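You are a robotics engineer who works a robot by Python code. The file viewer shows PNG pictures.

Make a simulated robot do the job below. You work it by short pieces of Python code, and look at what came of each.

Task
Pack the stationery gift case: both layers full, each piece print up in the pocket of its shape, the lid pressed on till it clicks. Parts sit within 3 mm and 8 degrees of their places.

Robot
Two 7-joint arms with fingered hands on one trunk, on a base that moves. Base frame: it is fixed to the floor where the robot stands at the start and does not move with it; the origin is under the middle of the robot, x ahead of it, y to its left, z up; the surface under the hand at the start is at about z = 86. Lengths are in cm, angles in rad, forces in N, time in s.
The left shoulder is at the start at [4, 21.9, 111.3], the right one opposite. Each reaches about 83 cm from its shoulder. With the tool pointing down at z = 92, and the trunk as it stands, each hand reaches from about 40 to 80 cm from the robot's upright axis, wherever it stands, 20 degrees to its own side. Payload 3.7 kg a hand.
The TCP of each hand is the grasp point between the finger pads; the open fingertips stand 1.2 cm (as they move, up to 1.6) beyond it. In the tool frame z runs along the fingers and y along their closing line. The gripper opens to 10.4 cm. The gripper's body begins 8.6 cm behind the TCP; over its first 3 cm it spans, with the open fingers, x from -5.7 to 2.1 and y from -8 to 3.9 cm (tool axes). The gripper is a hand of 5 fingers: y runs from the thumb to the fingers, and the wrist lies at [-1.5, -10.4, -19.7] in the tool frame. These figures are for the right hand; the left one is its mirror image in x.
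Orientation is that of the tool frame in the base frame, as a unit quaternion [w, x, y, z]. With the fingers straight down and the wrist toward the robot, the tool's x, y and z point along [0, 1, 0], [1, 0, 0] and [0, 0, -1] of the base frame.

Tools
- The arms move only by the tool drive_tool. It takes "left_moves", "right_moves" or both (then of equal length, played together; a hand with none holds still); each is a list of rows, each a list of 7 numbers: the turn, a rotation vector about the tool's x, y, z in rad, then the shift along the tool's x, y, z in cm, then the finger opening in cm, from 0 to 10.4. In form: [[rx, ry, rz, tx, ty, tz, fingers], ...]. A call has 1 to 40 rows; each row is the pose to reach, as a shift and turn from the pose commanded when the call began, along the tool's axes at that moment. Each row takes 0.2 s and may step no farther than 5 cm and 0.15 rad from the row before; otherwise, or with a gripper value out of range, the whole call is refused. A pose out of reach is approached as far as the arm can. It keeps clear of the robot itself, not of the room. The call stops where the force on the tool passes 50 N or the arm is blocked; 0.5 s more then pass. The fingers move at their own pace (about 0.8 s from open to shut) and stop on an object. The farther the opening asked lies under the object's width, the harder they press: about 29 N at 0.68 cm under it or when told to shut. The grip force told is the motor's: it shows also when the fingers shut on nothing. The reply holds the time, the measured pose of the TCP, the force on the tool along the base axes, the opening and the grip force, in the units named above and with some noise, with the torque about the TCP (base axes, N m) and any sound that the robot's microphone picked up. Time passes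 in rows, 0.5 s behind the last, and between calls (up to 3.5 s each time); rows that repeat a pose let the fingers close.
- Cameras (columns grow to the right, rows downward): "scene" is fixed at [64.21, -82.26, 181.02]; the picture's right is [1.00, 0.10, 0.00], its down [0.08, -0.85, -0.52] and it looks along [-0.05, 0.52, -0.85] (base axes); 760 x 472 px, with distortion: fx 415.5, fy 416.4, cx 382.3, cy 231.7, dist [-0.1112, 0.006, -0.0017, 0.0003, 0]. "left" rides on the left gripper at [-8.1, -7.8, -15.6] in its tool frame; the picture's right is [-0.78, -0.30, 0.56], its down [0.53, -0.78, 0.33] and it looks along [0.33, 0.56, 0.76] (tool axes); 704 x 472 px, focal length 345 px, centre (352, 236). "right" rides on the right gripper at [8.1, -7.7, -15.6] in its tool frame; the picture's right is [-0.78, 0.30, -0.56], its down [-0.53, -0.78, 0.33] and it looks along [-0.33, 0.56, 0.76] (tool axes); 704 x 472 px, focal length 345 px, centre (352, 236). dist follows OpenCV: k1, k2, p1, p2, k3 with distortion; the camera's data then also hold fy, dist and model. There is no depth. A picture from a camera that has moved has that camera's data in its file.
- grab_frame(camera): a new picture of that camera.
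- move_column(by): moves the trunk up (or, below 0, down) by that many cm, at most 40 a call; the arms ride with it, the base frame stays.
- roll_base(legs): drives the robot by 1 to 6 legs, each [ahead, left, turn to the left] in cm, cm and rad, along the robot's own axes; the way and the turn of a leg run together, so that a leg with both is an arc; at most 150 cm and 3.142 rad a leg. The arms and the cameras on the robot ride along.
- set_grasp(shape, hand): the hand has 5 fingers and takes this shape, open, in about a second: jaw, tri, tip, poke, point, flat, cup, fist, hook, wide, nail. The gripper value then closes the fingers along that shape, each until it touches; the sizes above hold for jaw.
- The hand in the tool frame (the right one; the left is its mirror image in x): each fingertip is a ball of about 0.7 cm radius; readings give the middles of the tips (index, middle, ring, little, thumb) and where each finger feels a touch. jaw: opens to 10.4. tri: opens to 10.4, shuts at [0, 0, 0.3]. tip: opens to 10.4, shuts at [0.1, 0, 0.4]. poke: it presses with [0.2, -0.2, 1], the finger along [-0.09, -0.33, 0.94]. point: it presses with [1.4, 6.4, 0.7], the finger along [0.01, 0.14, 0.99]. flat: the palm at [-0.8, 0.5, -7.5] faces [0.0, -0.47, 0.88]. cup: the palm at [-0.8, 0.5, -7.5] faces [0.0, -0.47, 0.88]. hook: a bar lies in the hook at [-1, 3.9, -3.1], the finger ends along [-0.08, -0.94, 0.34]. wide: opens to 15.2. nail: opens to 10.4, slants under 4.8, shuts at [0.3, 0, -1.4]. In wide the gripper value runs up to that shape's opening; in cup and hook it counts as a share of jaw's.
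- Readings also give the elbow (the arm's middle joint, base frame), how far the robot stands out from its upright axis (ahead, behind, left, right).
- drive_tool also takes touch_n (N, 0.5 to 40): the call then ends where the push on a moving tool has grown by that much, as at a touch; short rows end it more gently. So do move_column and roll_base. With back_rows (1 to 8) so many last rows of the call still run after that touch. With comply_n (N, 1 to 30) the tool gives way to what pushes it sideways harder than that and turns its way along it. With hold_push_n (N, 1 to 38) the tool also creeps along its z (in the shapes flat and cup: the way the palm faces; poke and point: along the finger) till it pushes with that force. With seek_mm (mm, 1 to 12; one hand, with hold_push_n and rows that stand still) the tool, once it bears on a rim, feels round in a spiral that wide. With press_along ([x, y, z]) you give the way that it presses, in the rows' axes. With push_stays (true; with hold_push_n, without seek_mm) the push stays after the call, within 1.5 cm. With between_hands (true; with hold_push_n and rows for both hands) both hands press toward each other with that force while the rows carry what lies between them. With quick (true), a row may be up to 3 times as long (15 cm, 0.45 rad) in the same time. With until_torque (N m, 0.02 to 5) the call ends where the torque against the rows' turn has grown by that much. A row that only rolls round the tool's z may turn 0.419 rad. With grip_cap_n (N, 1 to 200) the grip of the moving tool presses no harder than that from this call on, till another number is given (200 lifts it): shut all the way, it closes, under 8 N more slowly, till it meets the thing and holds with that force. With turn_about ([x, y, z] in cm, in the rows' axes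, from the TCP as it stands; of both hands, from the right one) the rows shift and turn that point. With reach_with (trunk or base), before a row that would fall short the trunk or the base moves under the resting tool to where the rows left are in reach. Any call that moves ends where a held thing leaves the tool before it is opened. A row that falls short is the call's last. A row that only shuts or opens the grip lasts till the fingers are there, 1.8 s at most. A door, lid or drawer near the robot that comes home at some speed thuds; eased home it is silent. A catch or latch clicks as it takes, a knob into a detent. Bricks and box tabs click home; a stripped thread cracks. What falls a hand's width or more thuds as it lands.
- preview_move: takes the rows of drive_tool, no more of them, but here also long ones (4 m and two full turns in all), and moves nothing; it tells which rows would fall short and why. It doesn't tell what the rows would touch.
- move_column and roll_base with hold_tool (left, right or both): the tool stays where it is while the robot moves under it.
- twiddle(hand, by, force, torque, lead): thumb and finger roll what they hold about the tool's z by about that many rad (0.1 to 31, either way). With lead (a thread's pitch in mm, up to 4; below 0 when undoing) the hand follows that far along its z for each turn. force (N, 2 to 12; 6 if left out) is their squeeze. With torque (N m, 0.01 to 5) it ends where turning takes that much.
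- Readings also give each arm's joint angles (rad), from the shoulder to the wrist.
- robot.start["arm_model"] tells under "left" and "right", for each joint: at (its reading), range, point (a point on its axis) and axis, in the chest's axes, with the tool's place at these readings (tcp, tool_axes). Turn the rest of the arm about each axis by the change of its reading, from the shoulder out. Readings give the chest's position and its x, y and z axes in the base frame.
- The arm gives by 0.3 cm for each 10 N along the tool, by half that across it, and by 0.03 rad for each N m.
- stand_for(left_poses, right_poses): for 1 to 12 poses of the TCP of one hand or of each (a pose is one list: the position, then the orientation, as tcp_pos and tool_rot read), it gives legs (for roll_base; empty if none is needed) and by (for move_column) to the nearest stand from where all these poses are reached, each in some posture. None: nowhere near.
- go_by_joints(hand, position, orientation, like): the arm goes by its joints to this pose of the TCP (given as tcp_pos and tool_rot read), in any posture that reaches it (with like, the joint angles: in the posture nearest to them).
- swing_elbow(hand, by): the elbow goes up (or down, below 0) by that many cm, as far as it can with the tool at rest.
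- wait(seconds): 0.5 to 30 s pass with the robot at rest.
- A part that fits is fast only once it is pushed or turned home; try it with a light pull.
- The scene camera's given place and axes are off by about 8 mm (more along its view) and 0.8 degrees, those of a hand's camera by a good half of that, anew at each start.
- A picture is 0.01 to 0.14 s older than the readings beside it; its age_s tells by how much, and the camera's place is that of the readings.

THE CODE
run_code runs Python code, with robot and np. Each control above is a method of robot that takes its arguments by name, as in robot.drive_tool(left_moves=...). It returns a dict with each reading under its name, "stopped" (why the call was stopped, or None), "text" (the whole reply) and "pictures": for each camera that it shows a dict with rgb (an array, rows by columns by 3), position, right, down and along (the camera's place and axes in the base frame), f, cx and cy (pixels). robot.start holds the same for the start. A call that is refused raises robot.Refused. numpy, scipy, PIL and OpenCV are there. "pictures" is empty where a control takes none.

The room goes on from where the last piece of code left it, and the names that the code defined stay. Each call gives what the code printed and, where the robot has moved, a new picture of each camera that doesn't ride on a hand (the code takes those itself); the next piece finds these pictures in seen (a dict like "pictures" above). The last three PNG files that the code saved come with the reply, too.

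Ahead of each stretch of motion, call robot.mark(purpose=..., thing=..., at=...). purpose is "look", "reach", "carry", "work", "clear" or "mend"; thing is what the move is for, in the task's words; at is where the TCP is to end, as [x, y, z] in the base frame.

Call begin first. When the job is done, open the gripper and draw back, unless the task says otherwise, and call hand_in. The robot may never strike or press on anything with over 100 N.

Request:
begin()

```text
The code runs in /workdir/runs/start0.
clock: 0.0
left_tcp_pos: [60.79, 7.74, 106.11]
left_tool_rot: [-0.001, 0.707, 0.707, 0.0]
left_ft_force: [-1.3, 0.6, 0.0]
left_torque: [-0.03, -0.01, -0.01]
left_grip_width: 10.37
left_grasp_force: 0.1
left_shape: jaw
left_fingertips: [[-0.56, 5.77, 0.3], [1.06, 5.86, 0.41], [2.81, 5.99, -0.02], [4.37, 5.7, -1.94], [0.04, -5.86, 0.24]]
left_joint angles: [1.25, -0.068, -0.333, 1.354, 0.143, -1.944, 0.367]
left_elbow: [34.55, 18.91, 103.18]
right_tcp_pos: [40.76, -26.73, 115.08]
right_tool_rot: [-0.001, 0.708, 0.707, 0.001]
right_ft_force: [0.1, 0.5, -0.9]
right_torque: [-0.01, -0.04, -0.02]
right_grip_width: 10.36
right_grasp_force: 0.1
right_shape: jaw
right_fingertips: [[0.58, 5.83, 0.32], [-1.08, 5.93, 0.38], [-2.81, 5.83, 0.02], [-4.33, 5.73, -1.95], [0.07, -5.94, 0.21]]
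right_joint angles: [-0.052, 2.262, 0.555, 2.026, 1.95, -1.129, 0.787]
right_elbow: [6.89, -45.55, 132.03]
trunk travel left (down, up): [-35.0, 12.1]
robot x, y, heading: [0.02, -0.23, 0.001]
stands out: [68.5, 37.4, 27.5, 53.8]
chest position: [0.09, -0.19, 111.18]
chest axes: [[1.0, 0.0, -0.0017], [0.0, 1.0, 0.0014], [0.0017, -0.0014, 1.0]]
at 0 s; pictures: scene
```

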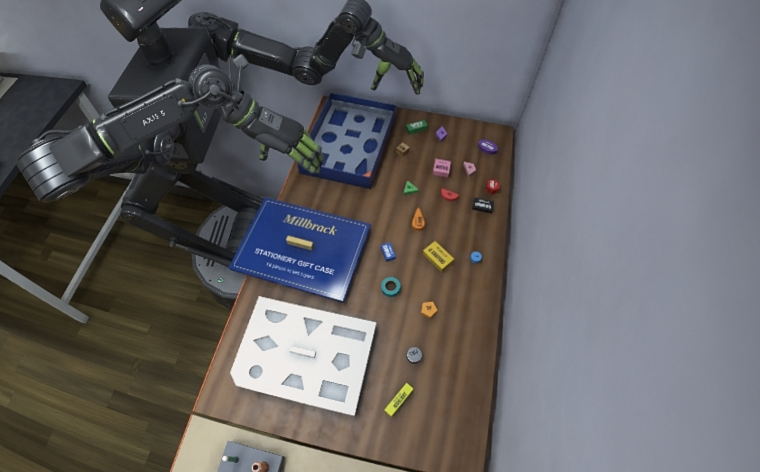

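```python
import numpy as np, cv2
from PIL import Image
print(robot.start.keys())
for k,v in robot.start.items():
    if k not in('pictures','text'): print(k, v)
P={}
for c in ['scene','left','right']:
    r=robot.grab_frame(camera=c)
    p=r['pictures'][c]; P[c]=p
    print(c,{k:v for k,v in p.items() if k!='rgb'})
im=Image.fromarray(P['scene']['rgb']).crop((200,70,540,440)).resize((1360,1480),Image.LANCZOS); im.save('s.png')
Image.fromarray(P['left']['rgb']).resize((1408,944),Image.LANCZOS).save('l.png')
Image.fromarray(P['right']['rgb']).resize((1408,944),Image.LANCZOS).save('r.png')
```

```text
dict_keys(['stopped', 'text', 'clock', 'left_tcp_pos', 'left_tool_rot', 'left_ft_force', 'left_torque', 'left_grip_width', 'left_grasp_force', 'left_shape', 'left_fingertips', 'left_joint angles', 'left_elbow', 'right_tcp_pos', 'right_tool_rot', 'right_ft_force', 'right_torque', 'right_grip_width', 'right_grasp_force', 'right_shape', 'right_fingertips', 'right_joint angles', 'right_elbow', 'trunk travel left (down, up)', 'robot x, y, heading', 'stands out', 'chest position', 'chest axes', 'pictures', 'arm_model'])
stopped None
clock 0.0
left_tcp_pos [60.79, 7.74, 106.11]
left_tool_rot [-0.001, 0.707, 0.707, 0.0]
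left_ft_force [-1.3, 0.6, 0.0]
left_torque [-0.03, -0.01, -0.01]
left_grip_width 10.37
left_grasp_force 0.1
left_shape jaw
left_fingertips [[-0.56, 5.77, 0.3], [1.06, 5.86, 0.41], [2.81, 5.99, -0.02], [4.37, 5.7, -1.94], [0.04, -5.86, 0.24]]
left_joint angles [1.25, -0.068, -0.333, 1.354, 0.143, -1.944, 0.367]
left_elbow [34.55, 18.91, 103.18]
right_tcp_pos [40.76, -26.73, 115.08]
right_tool_rot [-0.001, 0.708, 0.707, 0.001]
right_ft_force [0.1, 0.5, -0.9]
right_torque [-0.01, -0.04, -0.02]
right_grip_width 10.36
right_grasp_force 0.1
right_shape jaw
right_fingertips [[0.58, 5.83, 0.32], [-1.08, 5.93, 0.38], [-2.81, 5.83, 0.02], [-4.33, 5.73, -1.95], [0.07, -5.94, 0.21]]
right_joint angles [-0.052, 2.262, 0.555, 2.026, 1.95, -1.129, 0.787]
right_elbow [6.89, -45.55, 132.03]
trunk travel left (down, up) [-35.0, 12.1]
robot x, y, heading [0.02, -0.23, 0.001]
stands out [68.5, 37.4, 27.5, 53.8]
chest position [0.09, -0.19, 111.18]
chest axes [[1.0, 0.0, -0.0017], [0.0, 1.0, 0.0014], [0.0017, -0.0014, 1.0]]
arm_model {'left': {'at': [1.24931, -0.06807, -0.33406, 1.35403, 0.14329, -1.9436, 0.36687], 'range': [[-1.15192, 2.96706], [-0.40143, 2.56563], [-2.56563, 2.56563], [0.03491, 2.51327], [-2.86234, 2.86234], [-2.00713, 2.00713], [-3.00197, 3.00197]], 'point': [[3.81, 15.22, 0.04], [3.81, 22.07, 0.04], [12.82, 21.42, -2.95], [34.4, 19.24, -8.1], [40.57, 16.13, -1.46], [49.99, 9.5, 14.78], [53.31, 9.49, 10.4]], 'axis': [[0.0, -1.0, 0.0014], [0.3143, 0.0013, 0.9493], [-0.9471, 0.0685, 0.3135], [-0.1641, -0.9429, -0.2897], [-0.4731, 0.333, -0.8157], [-0.2861, -0.9337, -0.2153], [-0.6038, 0.0012, 0.7972]], 'slides': [False, False, False, False, False, False, False], 'tcp': [60.48, 7.97, -4.92], 'tool_axes': [[0.0001, 1.0, -0.0014], [1.0, -0.0001, 0.0024], [0.0024, -0.0014, -1.0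]]}, 'right': {'at': [-0.05271, 2.26282, 0.55467, 2.02545, 1.94918, -1.12923, 0.78714], 'range': [[-1.15192, 2.96706], [-0.40143, 2.56563], [-2.56563, 2.56563], [0.03491, 2.51327], [-2.86234, 2.86234], [-2.00713, 2.00713], [-3.00197, 3.00197]], 'point': [[3.81, -14.91, 0.09], [3.81, -21.76, 0.1], [4.12, -29.08, 6.17], [6.58, -45.48, 21.07], [14.59, -40.57, 22.94], [29.86, -27.83, 23.82], [33.18, -27.84, 19.44]], 'axis': [[0.0, -1.0, 0.0014], [-0.9987, 0.0001, 0.051], [0.0325, -0.7691, 0.6383], [-0.4926, 0.5434, 0.6798], [0.767, 0.6401, 0.0441], [0.564, -0.7055, 0.4292], [0.6043, -0.0015, -0.7967]], 'slides': [False, False, False, False, False, False, False], 'tcp': [40.37, -26.36, 4.13], 'tool_axes': [[0.0005, 1.0, -0.0016], [1.0, -0.0005, 0.0031], [0.0031, -0.0016, -1.0]]}}
scene {'position': array([ 64.21, -82.26, 181.02]), 'right': array([0.9954, 0.0961, 0.    ]), 'down': array([ 0.0822, -0.851 , -0.5186]), 'along': array([-0.0499,  0.5162, -0.855 ]), 'f': 415.5, 'cx': 382.3, 'cy': 231.7, 'fy': 416.4, 'dist': array([-0.1112,  0.006 , -0.0017,  0.0003,  0.    ]), 'model': 'radial', 'age_s': 0.102}
left {'position': array([ 53.08,  -0.49, 121.64]), 'right': array([-0.2972, -0.7745, -0.5584]), 'down': array([-0.7762,  0.5365, -0.331 ]), 'along': array([ 0.5559,  0.3352, -0.7606]), 'f': 344.9, 'cx': 352.0, 'cy': 236.0, 'age_s': 0.039}
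right {'position': array([ 33.08, -18.48, 130.78]), 'right': array([ 0.2952, -0.7768,  0.5563]), 'down': array([-0.7766, -0.5342, -0.3339]), 'along': array([ 0.5566, -0.3335, -0.7609]), 'f': 344.9, 'cx': 352.0, 'cy': 236.0, 'age_s': 0.034}
at 0 s; pictures: s.png, l.png, r.png
```

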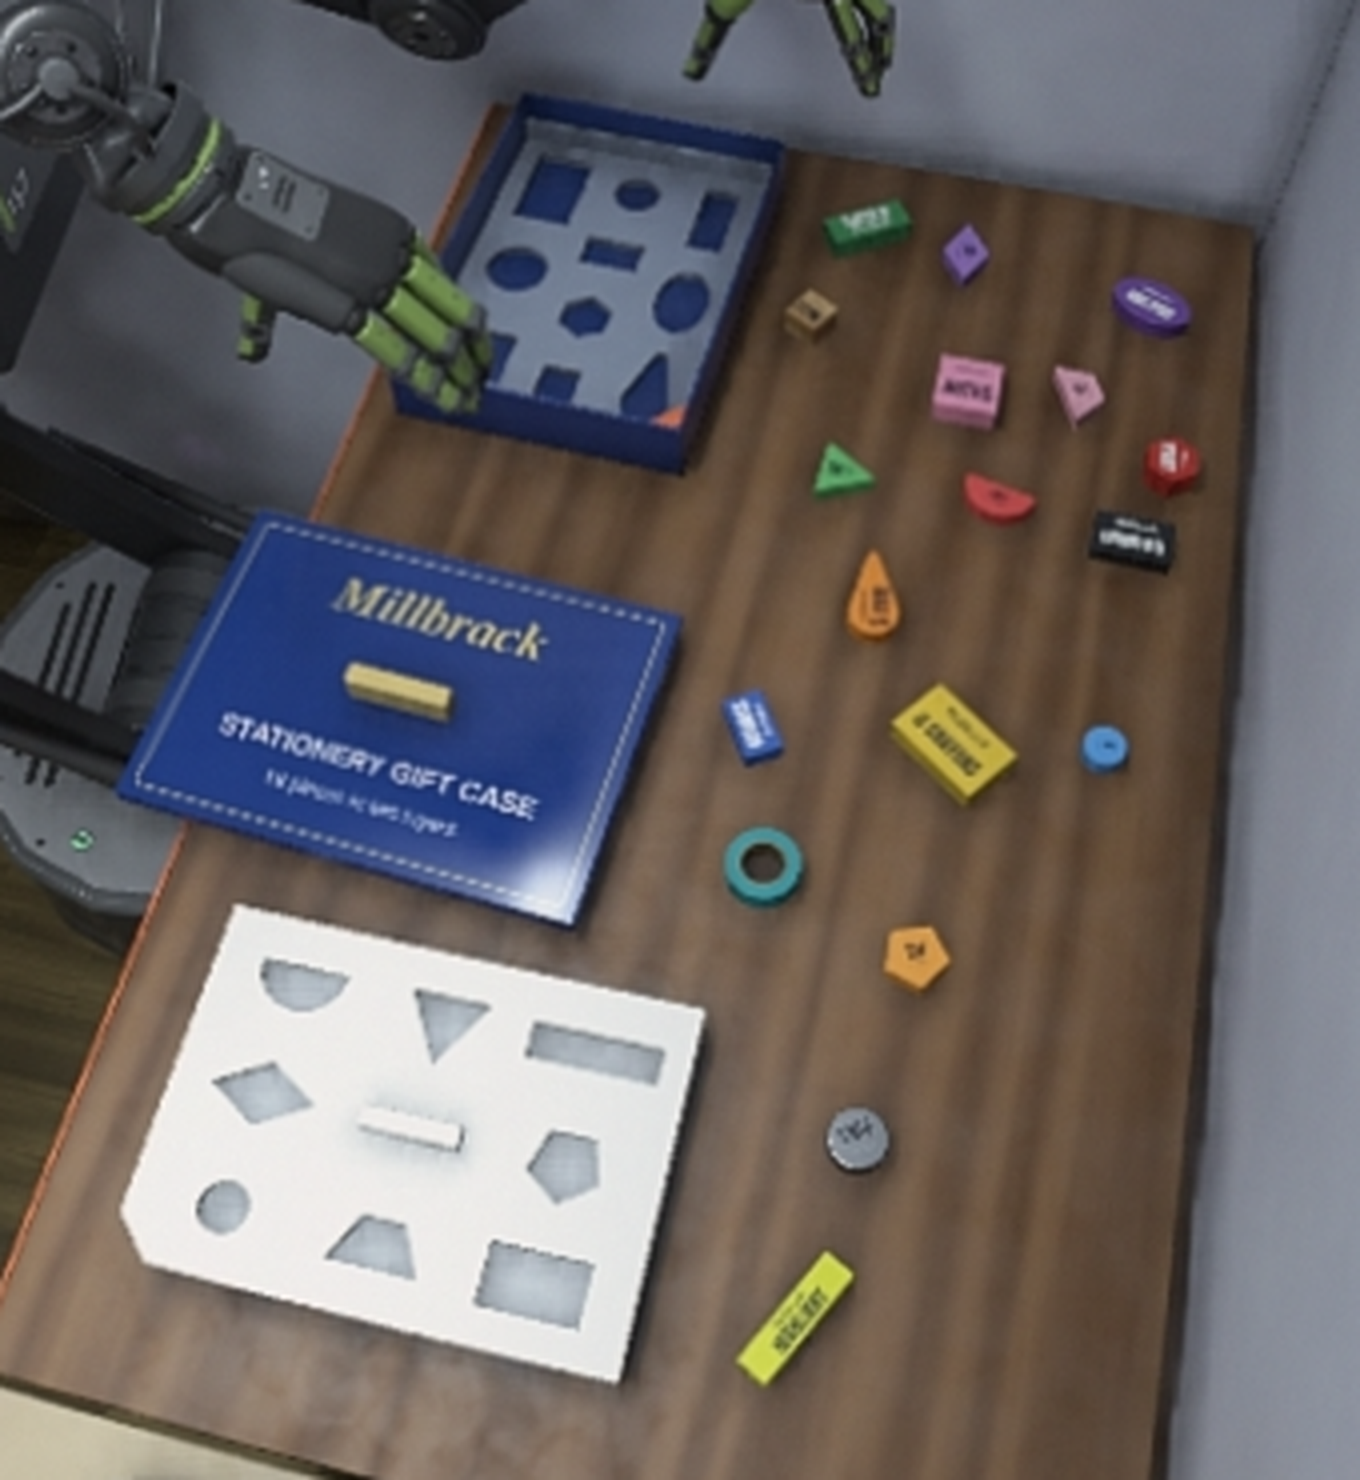

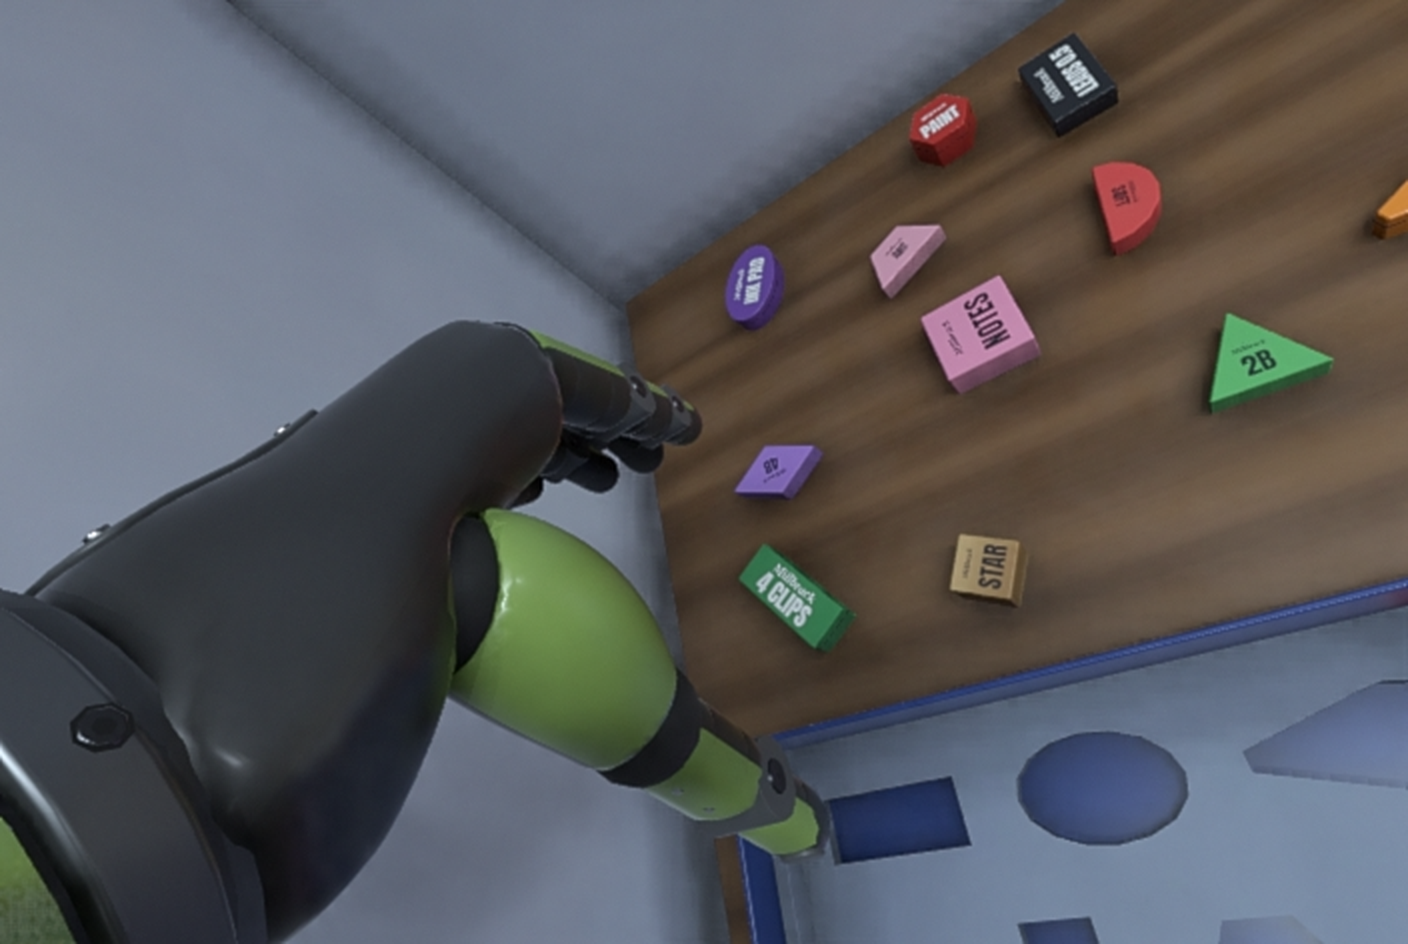

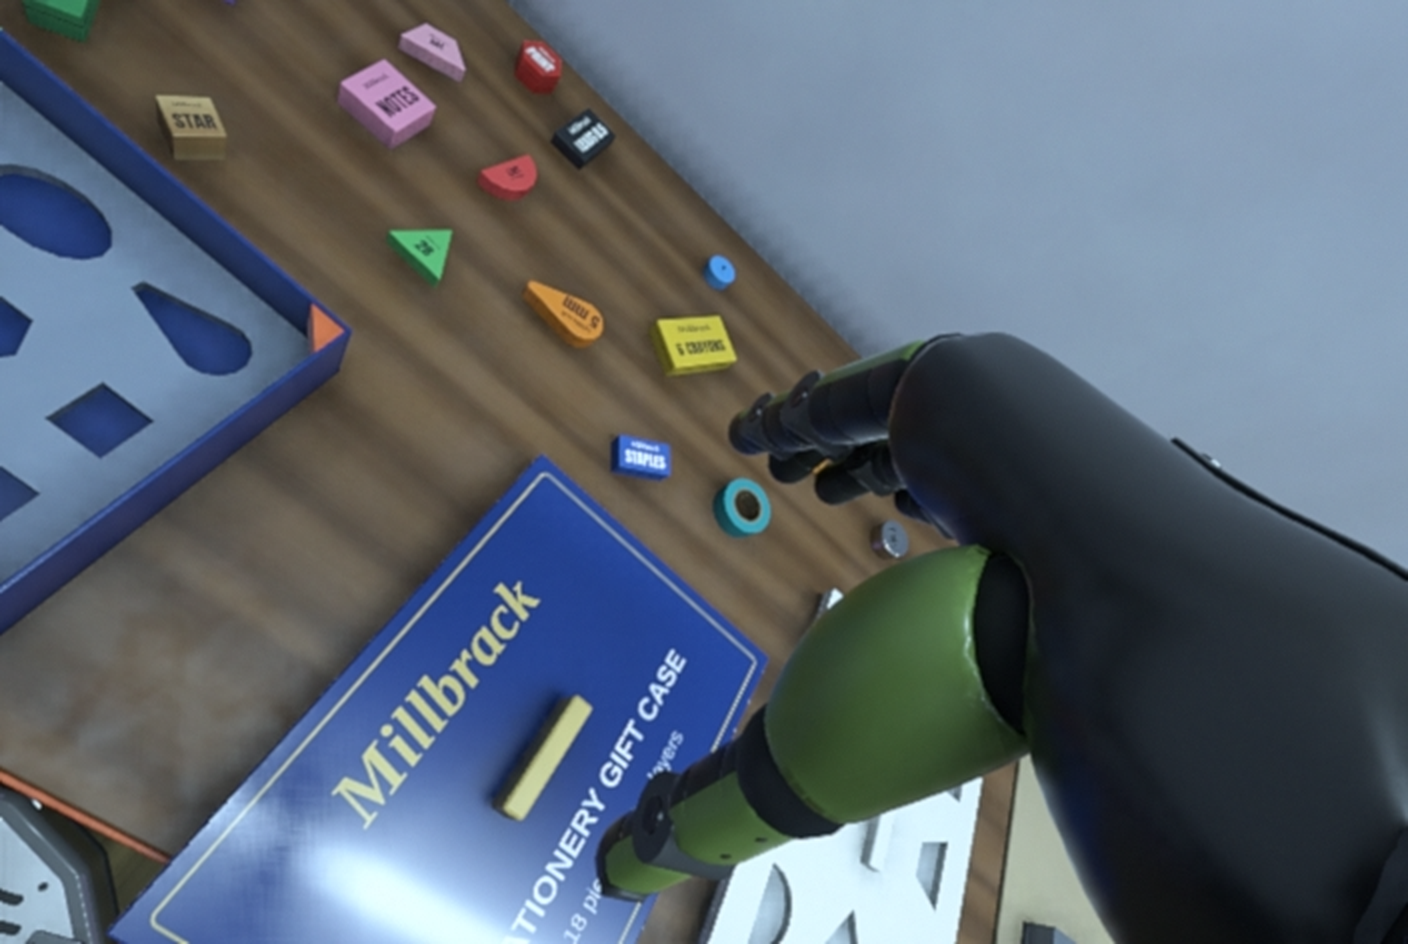

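```python
import pickle, os, time
from scipy.spatial.transform import Rotation as Rot
from PIL import ImageDraw
def camR(p): return np.stack([p['right'],p['down'],p['along']],1)
def proj(p,X):
    X=np.asarray(X,float); 
    c=(X-p['position'])@camR(p)
    x=c[...,0]/c[...,2]; y=c[...,1]/c[...,2]
    if 'dist' in p:
        k1,k2,p1,p2,k3=p['dist']; r2=x*x+y*y
        d=1+k1*r2+k2*r2*r2+k3*r2**3
        x,y=x*d+2*p1*x*y+p2*(r2+2*x*x), y*d+p1*(r2+2*y*y)+2*p2*x*y
    return np.stack([p['f']*x+p['cx'],p.get('fy',p['f'])*y+p['cy']],-1)
def ray(p,uv):
    uv=np.asarray(uv,float)
    x=(uv[...,0]-p['cx'])/p['f']; y=(uv[...,1]-p['cy'])/p.get('fy',p['f'])
    if 'dist' in p:
        k1,k2,p1,p2,k3=p['dist']; x0,y0=x.copy(),y.copy()
        for i in range(20):
            r2=x*x+y*y; d=1+k1*r2+k2*r2*r2+k3*r2**3
            x=(x0-(2*p1*x*y+p2*(r2+2*x*x)))/d; y=(y0-(p1*(r2+2*y*y)+2*p2*x*y))/d
    return np.stack([x,y,np.ones_like(x)],-1)@camR(p).T
def back(p,uv,z):
    d=ray(p,uv); t=(z-p['position'][2])/d[...,2]
    return p['position']+d*t[...,None]
def ortho(p,x0,x1,y0,y1,z,s=20,grid=5,name=None):
    # picture: right = +x, up = +y
    xs=x0+(np.arange(int((x1-x0)*s))+.5)/s; ys=y1-(np.arange(int((y1-y0)*s))+.5)/s
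    X,Y=np.meshgrid(xs,ys); W=np.stack([X,Y,np.full_like(X,z)],-1)
    uv=proj(p,W).astype(np.float32)
    behind=((W-p['position'])@p['along'])<=0
    uv[behind]=-100
    im=cv2.remap(p['rgb'],uv[...,0],uv[...,1],cv2.INTER_CUBIC)
    im=Image.fromarray(im)
    if grid:
        d=ImageDraw.Draw(im)
        for x in np.arange(np.ceil(x0/grid)*grid,x1,grid):
            for y in np.arange(np.ceil(y0/grid)*grid,y1,grid):
                u,v=(x-x0)*s,(y1-y)*s
                d.line([u-3,v,u+3,v],fill=(255,255,0)); d.line([u,v-3,u,v+3],fill=(255,255,0))
            d.text(((x-x0)*s+2,2),'%g'%x,fill=(255,255,0))
        for y in np.arange(np.ceil(y0/grid)*grid,y1,grid): d.text((2,(y1-y)*s+2),'%g'%y,fill=(255,255,0))
    if name: im.save(name)
    return im
P0=dict(P)
ortho(P['scene'],25,100,-75,35,86,s=14,name='s.png')
ortho(P['left'],35,100,-25,35,88,s=18,name='l.png')
ortho(P['right'],25,100,-65,15,88,s=16,name='r.png')
```

```text
at 0 s; pictures: s.png, l.png, r.png
```

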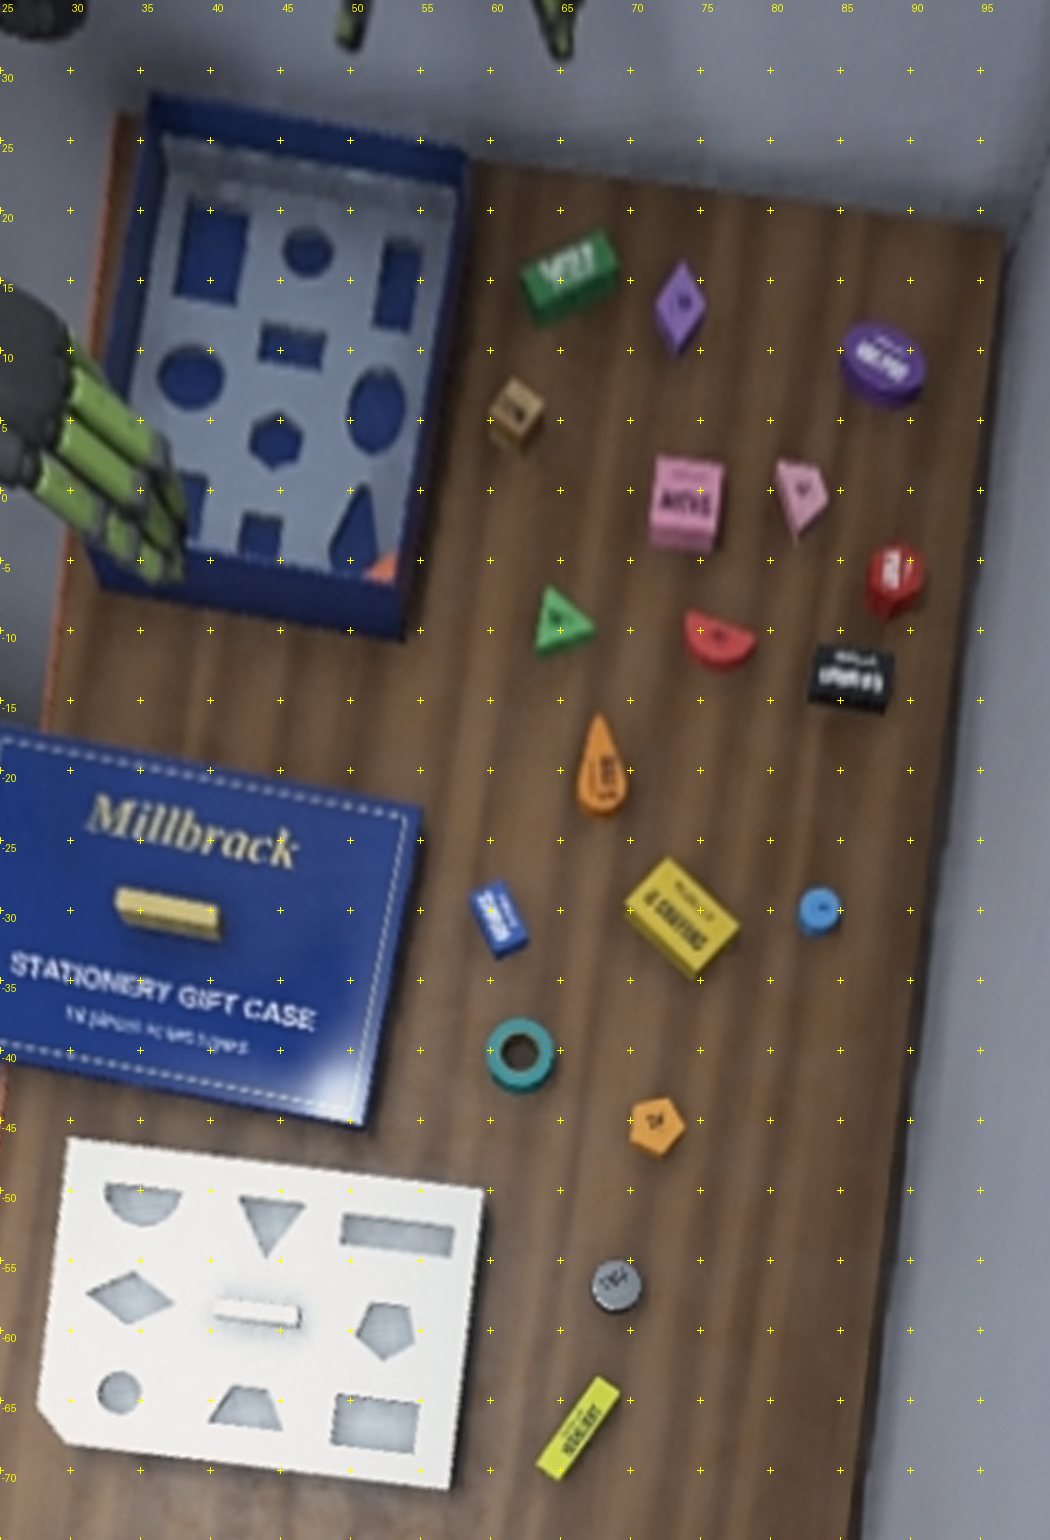

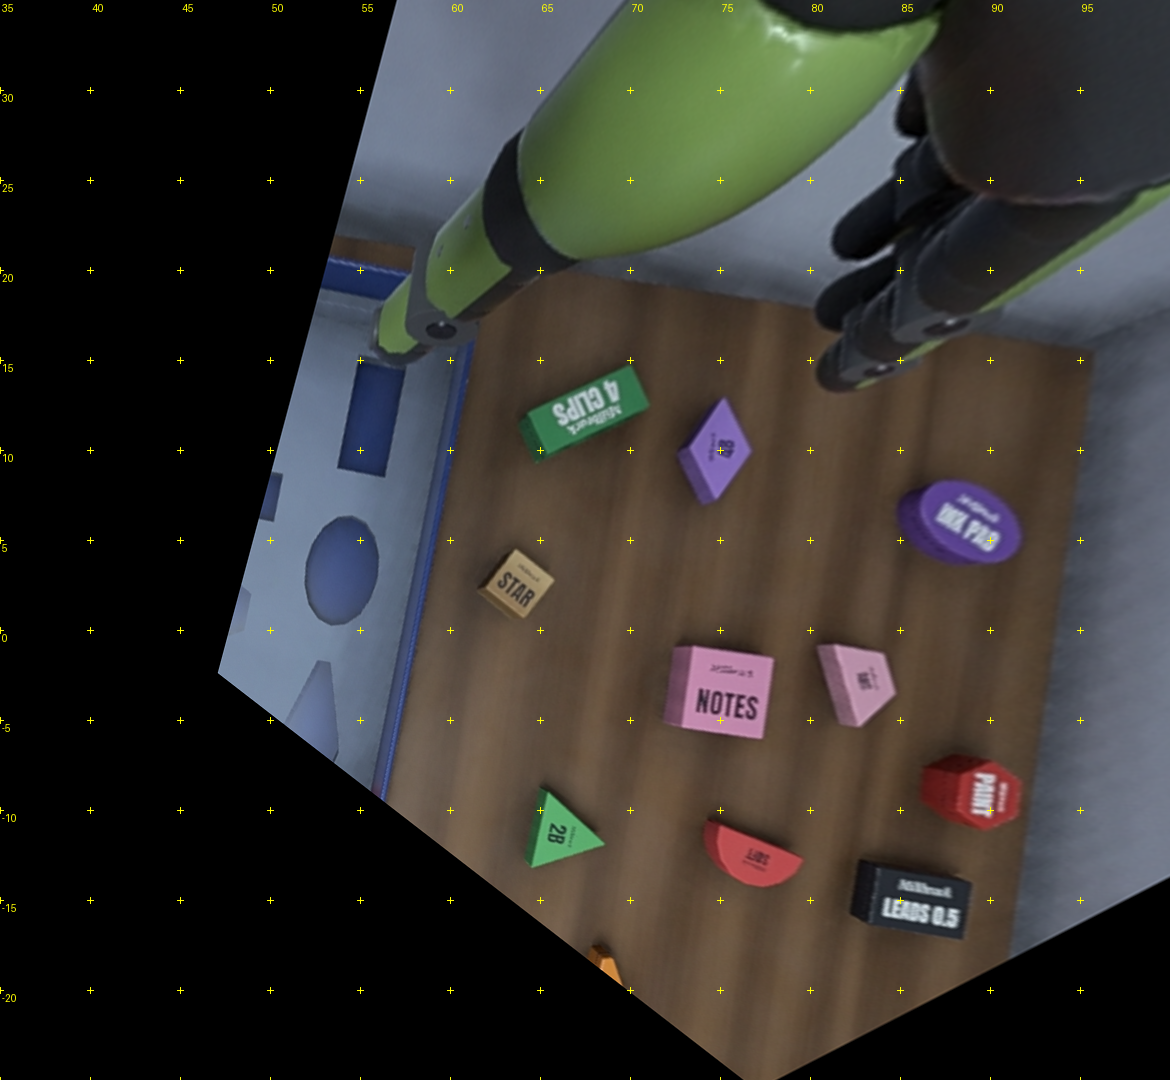

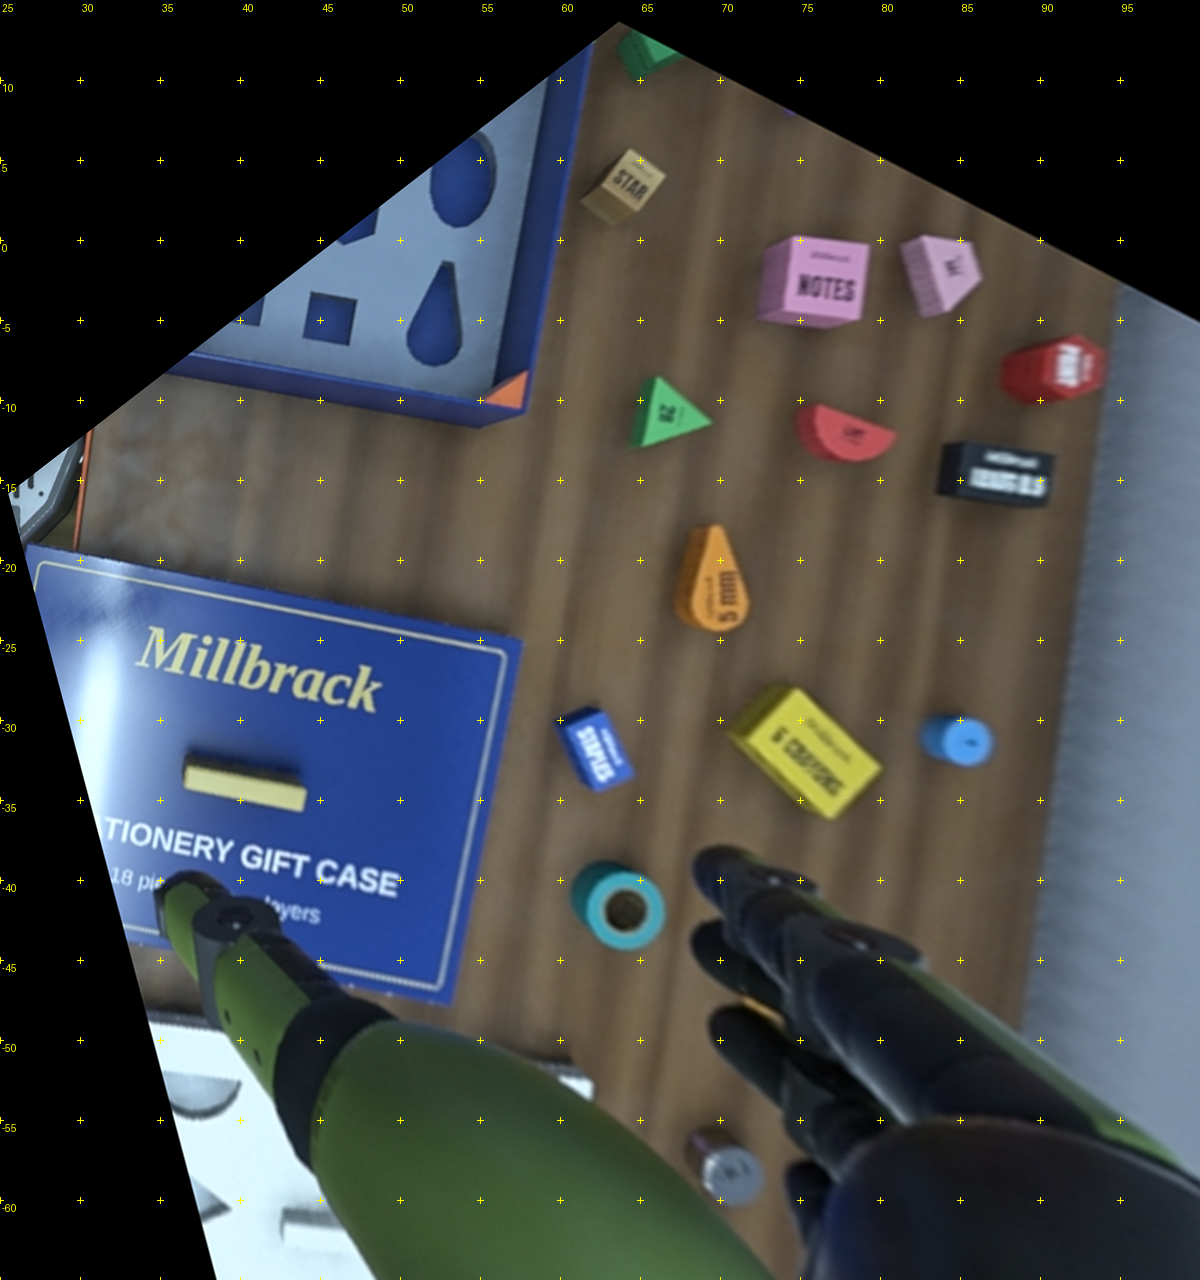

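```python
def snap(c,n=6):
    ps=[robot.grab_frame(camera=c) for i in range(n)]
    p=dict(ps[-1]['pictures'][c])
    p['rgb']=np.clip(np.mean([q['pictures'][c]['rgb'].astype(np.float32) for q in ps],0)+.5,0,255).astype(np.uint8)
    for k in ['position','right','down','along']:
        p[k]=np.mean([q['pictures'][c][k] for q in ps],0)
    p['last']={k:v for k,v in ps[-1].items() if k!='pictures'}
    p['spread']=np.std([q['pictures'][c]['position'] for q in ps],0)
    return p
t=time.time()
for c in ['scene','left','right']:
    P0[c]=snap(c,8); print(c,P0[c]['spread'],P0[c]['position'])
print(time.time()-t, P0['left']['last'])
def crop(p,box,s,name,gamma=1.0,grid=0):
    a=p['rgb'] if isinstance(p,dict) else p
    a=(255*(a/255.)**gamma).astype(np.uint8)
    im=Image.fromarray(a).crop(box).resize((int((box[2]-box[0])*s),int((box[3]-box[1])*s)),Image.BICUBIC)
    if grid:
        d=ImageDraw.Draw(im)
        for u in range(int(np.ceil(box[0]/grid)*grid),box[2],grid):
            d.text(((u-box[0]+.5)*s,0),str(u),fill=(255,255,0))
            for v in range(int(np.ceil(box[1]/grid)*grid),box[3],grid):
                x,y=(u-box[0]+.5)*s,(v-box[1]+.5)*s
                d.line([x-2,y,x+2,y],fill=(255,255,0)); d.line([x,y-2,x,y+2],fill=(255,255,0))
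        for v in range(int(np.ceil(box[1]/grid)*grid),box[3],grid): d.text((0,(v-box[1]+.5)*s),str(v),fill=(255,255,0))
    if name: im.save(name)
    return im
crop(P0['scene'],(0,0,380,340),4,'s.png',0.6,20)
```

```text
scene [0. 0. 0.] [ 64.21 -82.26 181.02]
left [7.10542736e-15 1.11022302e-16 0.00000000e+00] [ 53.08  -0.49 121.64]
right [7.10542736e-15 0.00000000e+00 0.00000000e+00] [ 33.08 -18.48 130.78]
14.001959800720215 {'stopped': None, 'text': 'taken', 'taken': ''}
at 0 s; pictures: s.png
```

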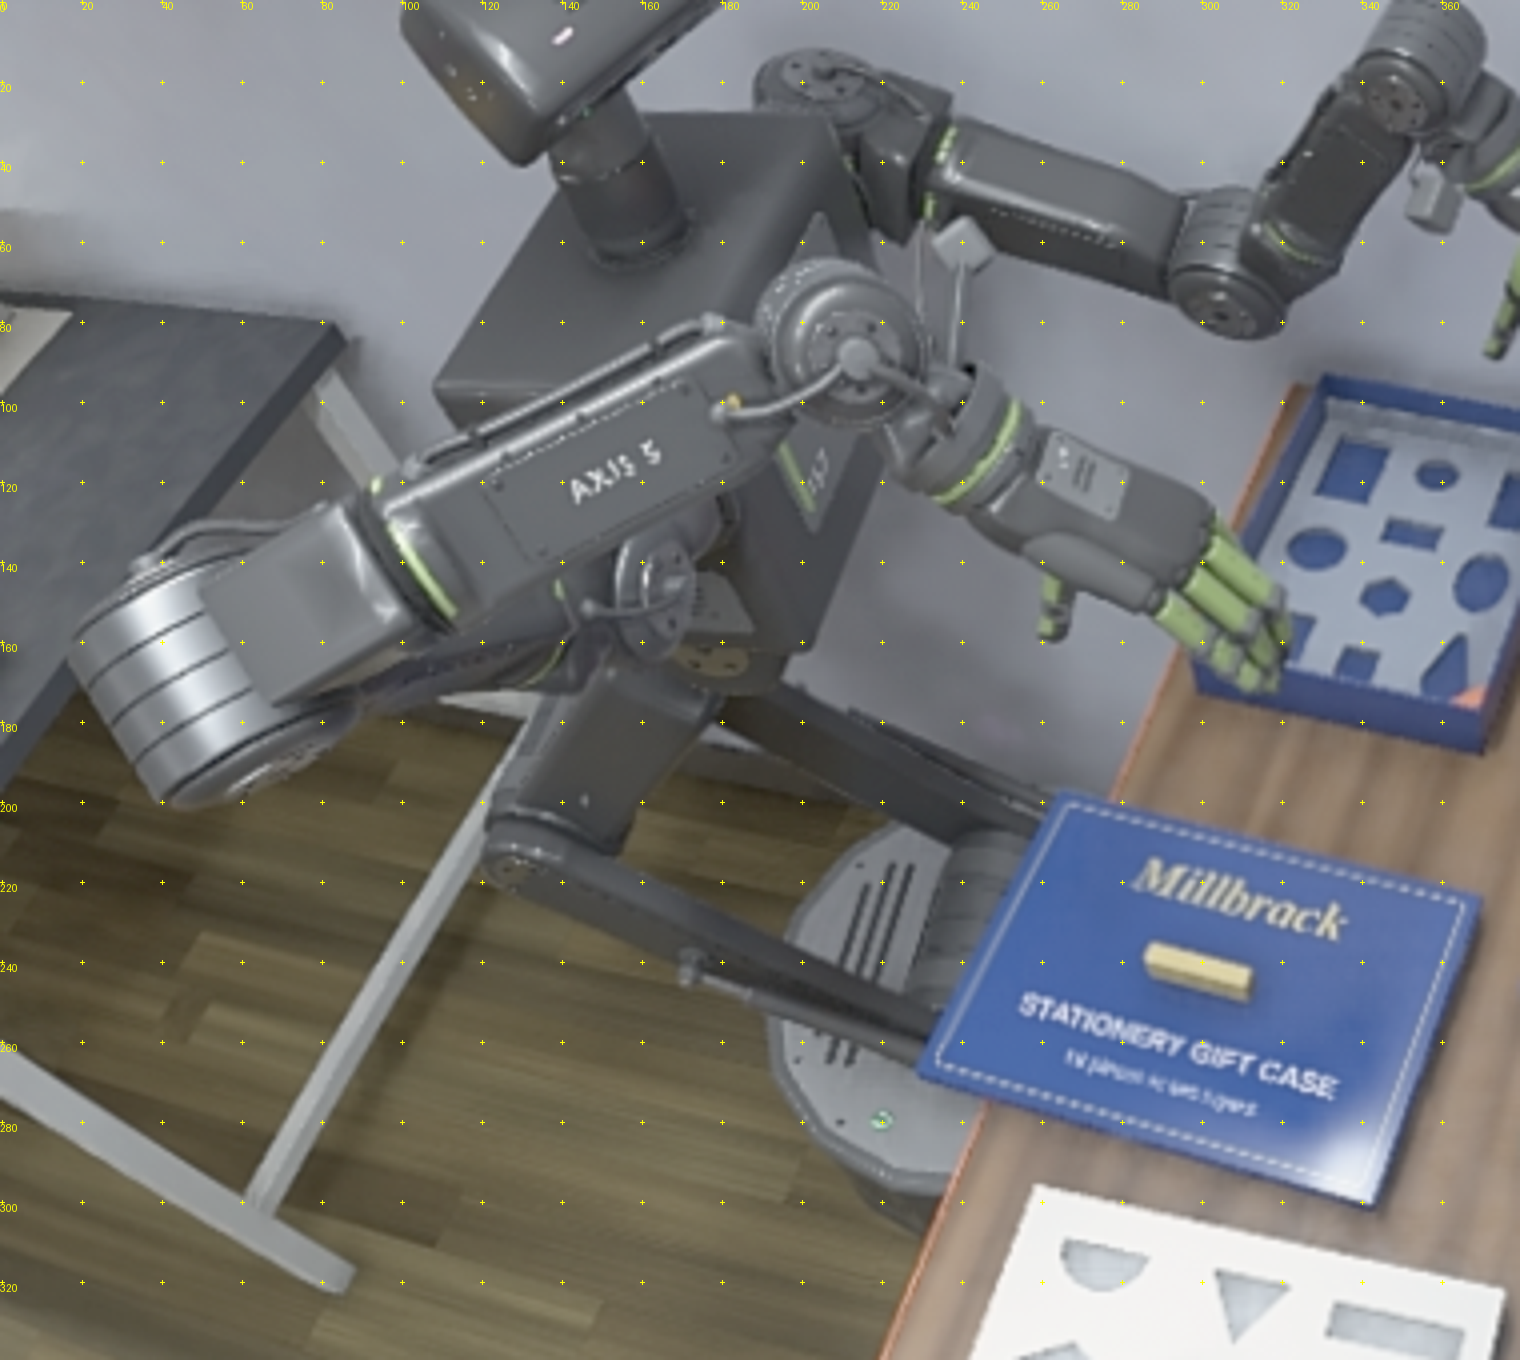

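```python
S=P0['scene']
def back_ax(p,uv,ax,val):
    d=ray(p,np.array(uv,float)); t=(val-p['position'][ax])/d[ax]; return p['position']+d*t
for nm,uv,ax,v in [('chest back right top',(108,95),1,-14),('chest front left top',(205,28),1,14),('chest front right bottom',(202,162),1,-10),('chest front right bottom',(202,162),1,-13),('hip axis',(179,165),1,-11),
   ('skirting bottom',(200,197),2,0),('skirting bottom',(176,189),2,0),('skirting top',(200,188),2,8),('table corner',(323,96),2,86),('table edge',(219,339),2,86),('knee',(128,217),1,-14),('base back',(191,250),2,25),('base right',(232,298),2,25),('desk corner',(83,81),2,75),('desk edge',(0,187),2,75),('desk foot',(87,319),2,0)]:
    print(nm,back_ax(S,uv,ax,v).round(1))
crop(P0['scene'],(300,0,760,472),2.5,'s.png',0.7,20)
```

```text
chest back right top [ -7.4 -14.  119.5]
chest front left top [  7.2  14.  118.8]
chest front right bottom [  5.1 -10.   91.6]
chest front right bottom [  7.5 -13.   95.3]
hip axis [ -2.1 -11.   90.8]
skirting bottom [-48.3  39.5   0. ]
skirting bottom [-64.3  43.6   0. ]
skirting top [-45.3  39.8   8. ]
table corner [33.5 26.6 86. ]
table edge [ 23.  -58.2  86. ]
knee [-33.  -14.   63.4]
base back [-27.5  -5.5  25. ]
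base right [ -2.8 -25.4  25. ]
desk corner [-76.2  43.8  75. ]
desk edge [-82.1 -13.1  75. ]
desk foot [-83.2 -35.7   0. ]
at 0 s; pictures: s.png
```

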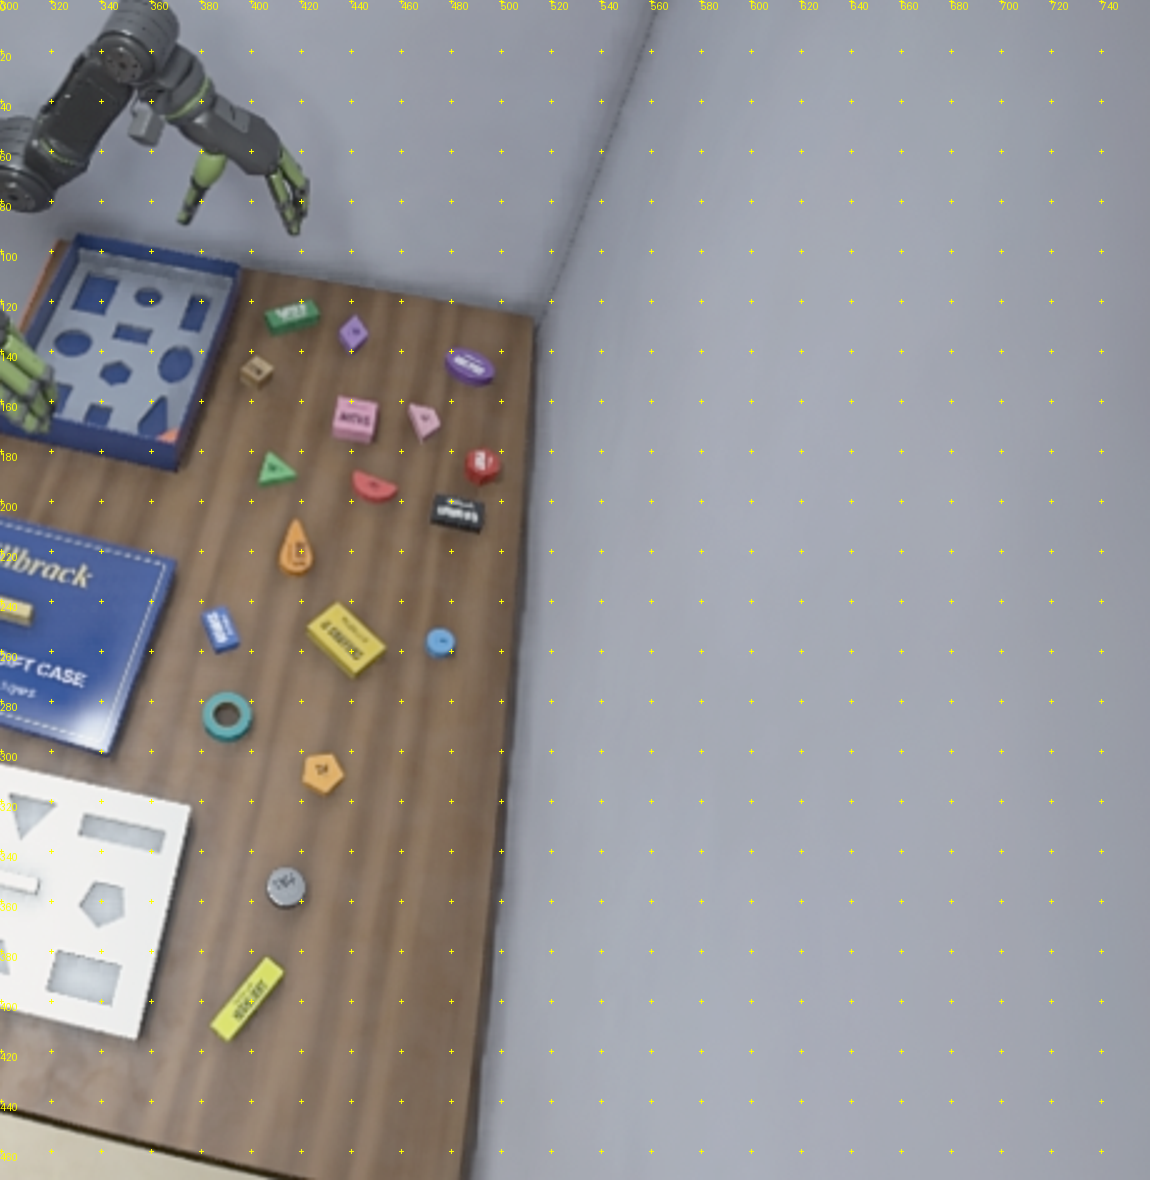

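```python
from scipy.optimize import least_squares
AM=robot.start['arm_model']
def fk(h,q):
    m=AM[h]; R=np.eye(3); t=np.zeros(3); pts=[]
    for i in range(7):
        a=np.array(m['axis'][i]); a=a/np.linalg.norm(a); p=np.array(m['point'][i])
        pts.append(R@p+t)
        Ri=Rot.from_rotvec(a*(q[i]-m['at'][i])).as_matrix()
        t=R@(p-Ri@p)+t; R=R@Ri
    return R@np.array(m['tcp'])+t, R@np.array(m['tool_axes']).T, np.array(pts)
def Rdown(phi):
    c,s=np.cos(phi),np.sin(phi)
    return np.array([[-s,c,0],[c,s,0],[0,0,-1.]])   # columns: tool x,y,z
def q2R(q): return Rot.from_quat([q[1],q[2],q[3],q[0]]).as_matrix()
def R2q(R):
    q=Rot.from_matrix(R).as_quat(); return [q[3],q[0],q[1],q[2]]
print(Rdown(0), q2R(robot.start['left_tool_rot']).round(3))
CMD={h:(np.array(robot.start[h+'_tcp_pos']),Rdown(0)) for h in('left','right')}
def rowsfor(h,poses,base=None):
    p0,R0=base or CMD[h]
    return [list(Rot.from_matrix(R0.T@R).as_rotvec())+list(R0.T@(np.array(p)-p0))+[g] for p,R,g in poses]
D=np.pi/180
r=robot.preview_move(left_moves=rowsfor('left',[((55,0,89),Rdown(0),8),((55,0,89),Rdown(-45*D),8),((55,0,89),Rdown(-90*D),8),((55,0,89),Rdown(-135*D),8),((55,0,89),Rdown(-175*D),8)]))
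print(r)
r=robot.preview_move(right_moves=rowsfor('right',[((55,-20,89),Rdown(0),8),((55,-20,89),Rdown(-30*D),8),((55,-20,89),Rdown(-60*D),8),((55,-20,89),Rdown(-90*D),8),((55,-20,89),Rdown(-120*D),8)]))
print(r)
r=robot.preview_move(right_moves=rowsfor('right',[((55,-20,89),Rdown(0),8),((55,-20,89),Rdown(45*D),8),((55,-20,89),Rdown(90*D),8),((55,-20,89),Rdown(135*D),8),((55,-20,89),Rdown(175*D),8)]))
print(r)
```

```text
[[-0.  1.  0.]
 [ 1.  0.  0.]
 [ 0.  0. -1.]] [[ 0.     1.    -0.001]
 [ 1.     0.     0.001]
 [ 0.001 -0.001 -1.   ]]
{'stopped': None, 'text': 'left hand would fall short: row 5 (row 5: the arm is stretched; short by 0.2 cm and 0.716 rad; no clear posture reaches the last pose from here; it does with the base 10.0 cm ahead and 0.0 to the left; it does with the tool turned by [0.052, -0.524, 0.0] rad about the base axes; with reach_with the robot looks for a place from which the rows are in reach)\nleft fingertips at the last pose, as now bent (base frame): [[49.1, 0.1, 88.8], [49.2, -1.6, 88.7], [49.2, -3.3, 89.1], [49.6, -4.7, 91.0], [60.8, 0.6, 88.9]]', 'left hand would fall short': 'row 5 (row 5: the arm is stretched; short by 0.2 cm and 0.716 rad; no clear posture reaches the last pose from here; it does with the base 10.0 cm ahead and 0.0 to the left; it does with the tool turned by [0.052, -0.524, 0.0] rad about the base axes; with reach_with the robot looks for a place from which the rows are in reach)', 'left fingertips at the last pose, as now bent (base frame)': [[49.1, 0.1, 88.8], [49.2, -1.6, 88.7], [49.2, -3.3, 89.1], [49.6, -4.7, 91.0], [60.8, 0.6, 88.9]], 'pictures': {}}
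{'stopped': None, 'text': 'right hand would fall short: row 3, 4, 5 (row 3: joint 1, 2 at its end (1 is at the shoulder); short by 0.2 cm and 0.524 rad; another posture of the arm reaches the last pose; with reach_with the robot looks for a place from which the rows are in reach)\nright fingertips at the last pose, as now bent (base frame): [[52.5, -25.2, 88.8], [51.0, -24.4, 88.7], [49.5, -23.5, 89.1], [48.3, -22.6, 91.0], [57.9, -14.7, 88.9]]', 'right hand would fall short': 'row 3, 4, 5 (row 3: joint 1, 2 at its end (1 is at the shoulder); short by 0.2 cm and 0.524 rad; another posture of the arm reaches the last pose; with reach_with the robot looks for a place from which the rows are in reach)', 'right fingertips at the last pose, as now bent (base frame)': [[52.5, -25.2, 88.8], [51.0, -24.4, 88.7], [49.5, -23.5, 89.1], [48.3, -22.6, 91.0], [57.9, -14.7, 88.9]], 'pictures': {}}
{'stopped': None, 'text': 'right hand would fall short: row 3, 4, 5 (row 3: joint 1, 2, 5 at its end (1 is at the shoulder); short by 0.1 cm and 0.122 rad; no clear posture reaches the last pose from here; it does with the base 10.0 cm ahead and 0.0 to the left; it does with the tool turned by [-0.017, -0.262, 0.0] rad about the base axes; with reach_with the robot looks for a place from which the rows are in reach)\nright fingertips at the last pose, as now bent (base frame): [[49.1, -19.9, 88.8], [49.1, -18.2, 88.7], [49.3, -16.5, 89.1], [49.6, -15.1, 91.0], [60.8, -20.4, 88.9]]', 'right hand would fall short': 'row 3, 4, 5 (row 3: joint 1, 2, 5 at its end (1 is at the shoulder); short by 0.1 cm and 0.122 rad; no clear posture reaches the last pose from here; it does with the base 10.0 cm ahead and 0.0 to the left; it does with the tool turned by [-0.017, -0.262, 0.0] rad about the base axes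; with reach_with the robot looks for a place from which the rows are in reach)', 'right fingertips at the last pose, as now bent (base frame)': [[49.1, -19.9, 88.8], [49.1, -18.2, 88.7], [49.3, -16.5, 89.1], [49.6, -15.1, 91.0], [60.8, -20.4, 88.9]], 'pictures': {}}
at 0 s; pictures: scene
```

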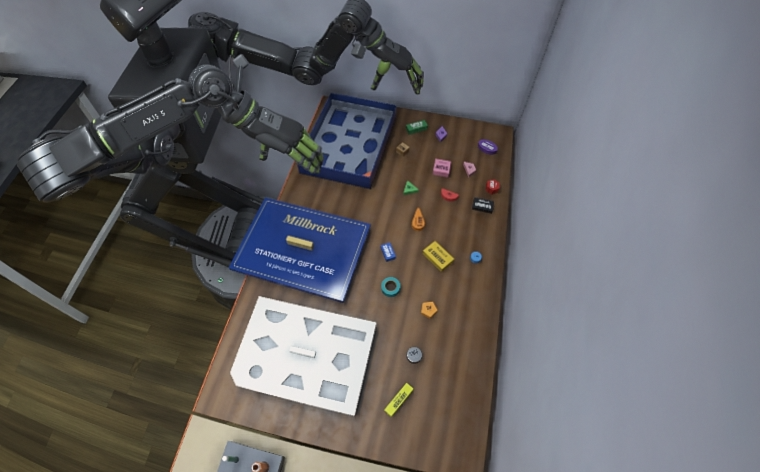

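```python
crop(P0['left'],(350,0,704,472),3.2,'l.png',0.8,20)
crop(P0['right'],(0,0,480,320),3,'r.png',0.8,20)
```

```text
at 0 s; pictures: l.png, r.png
```

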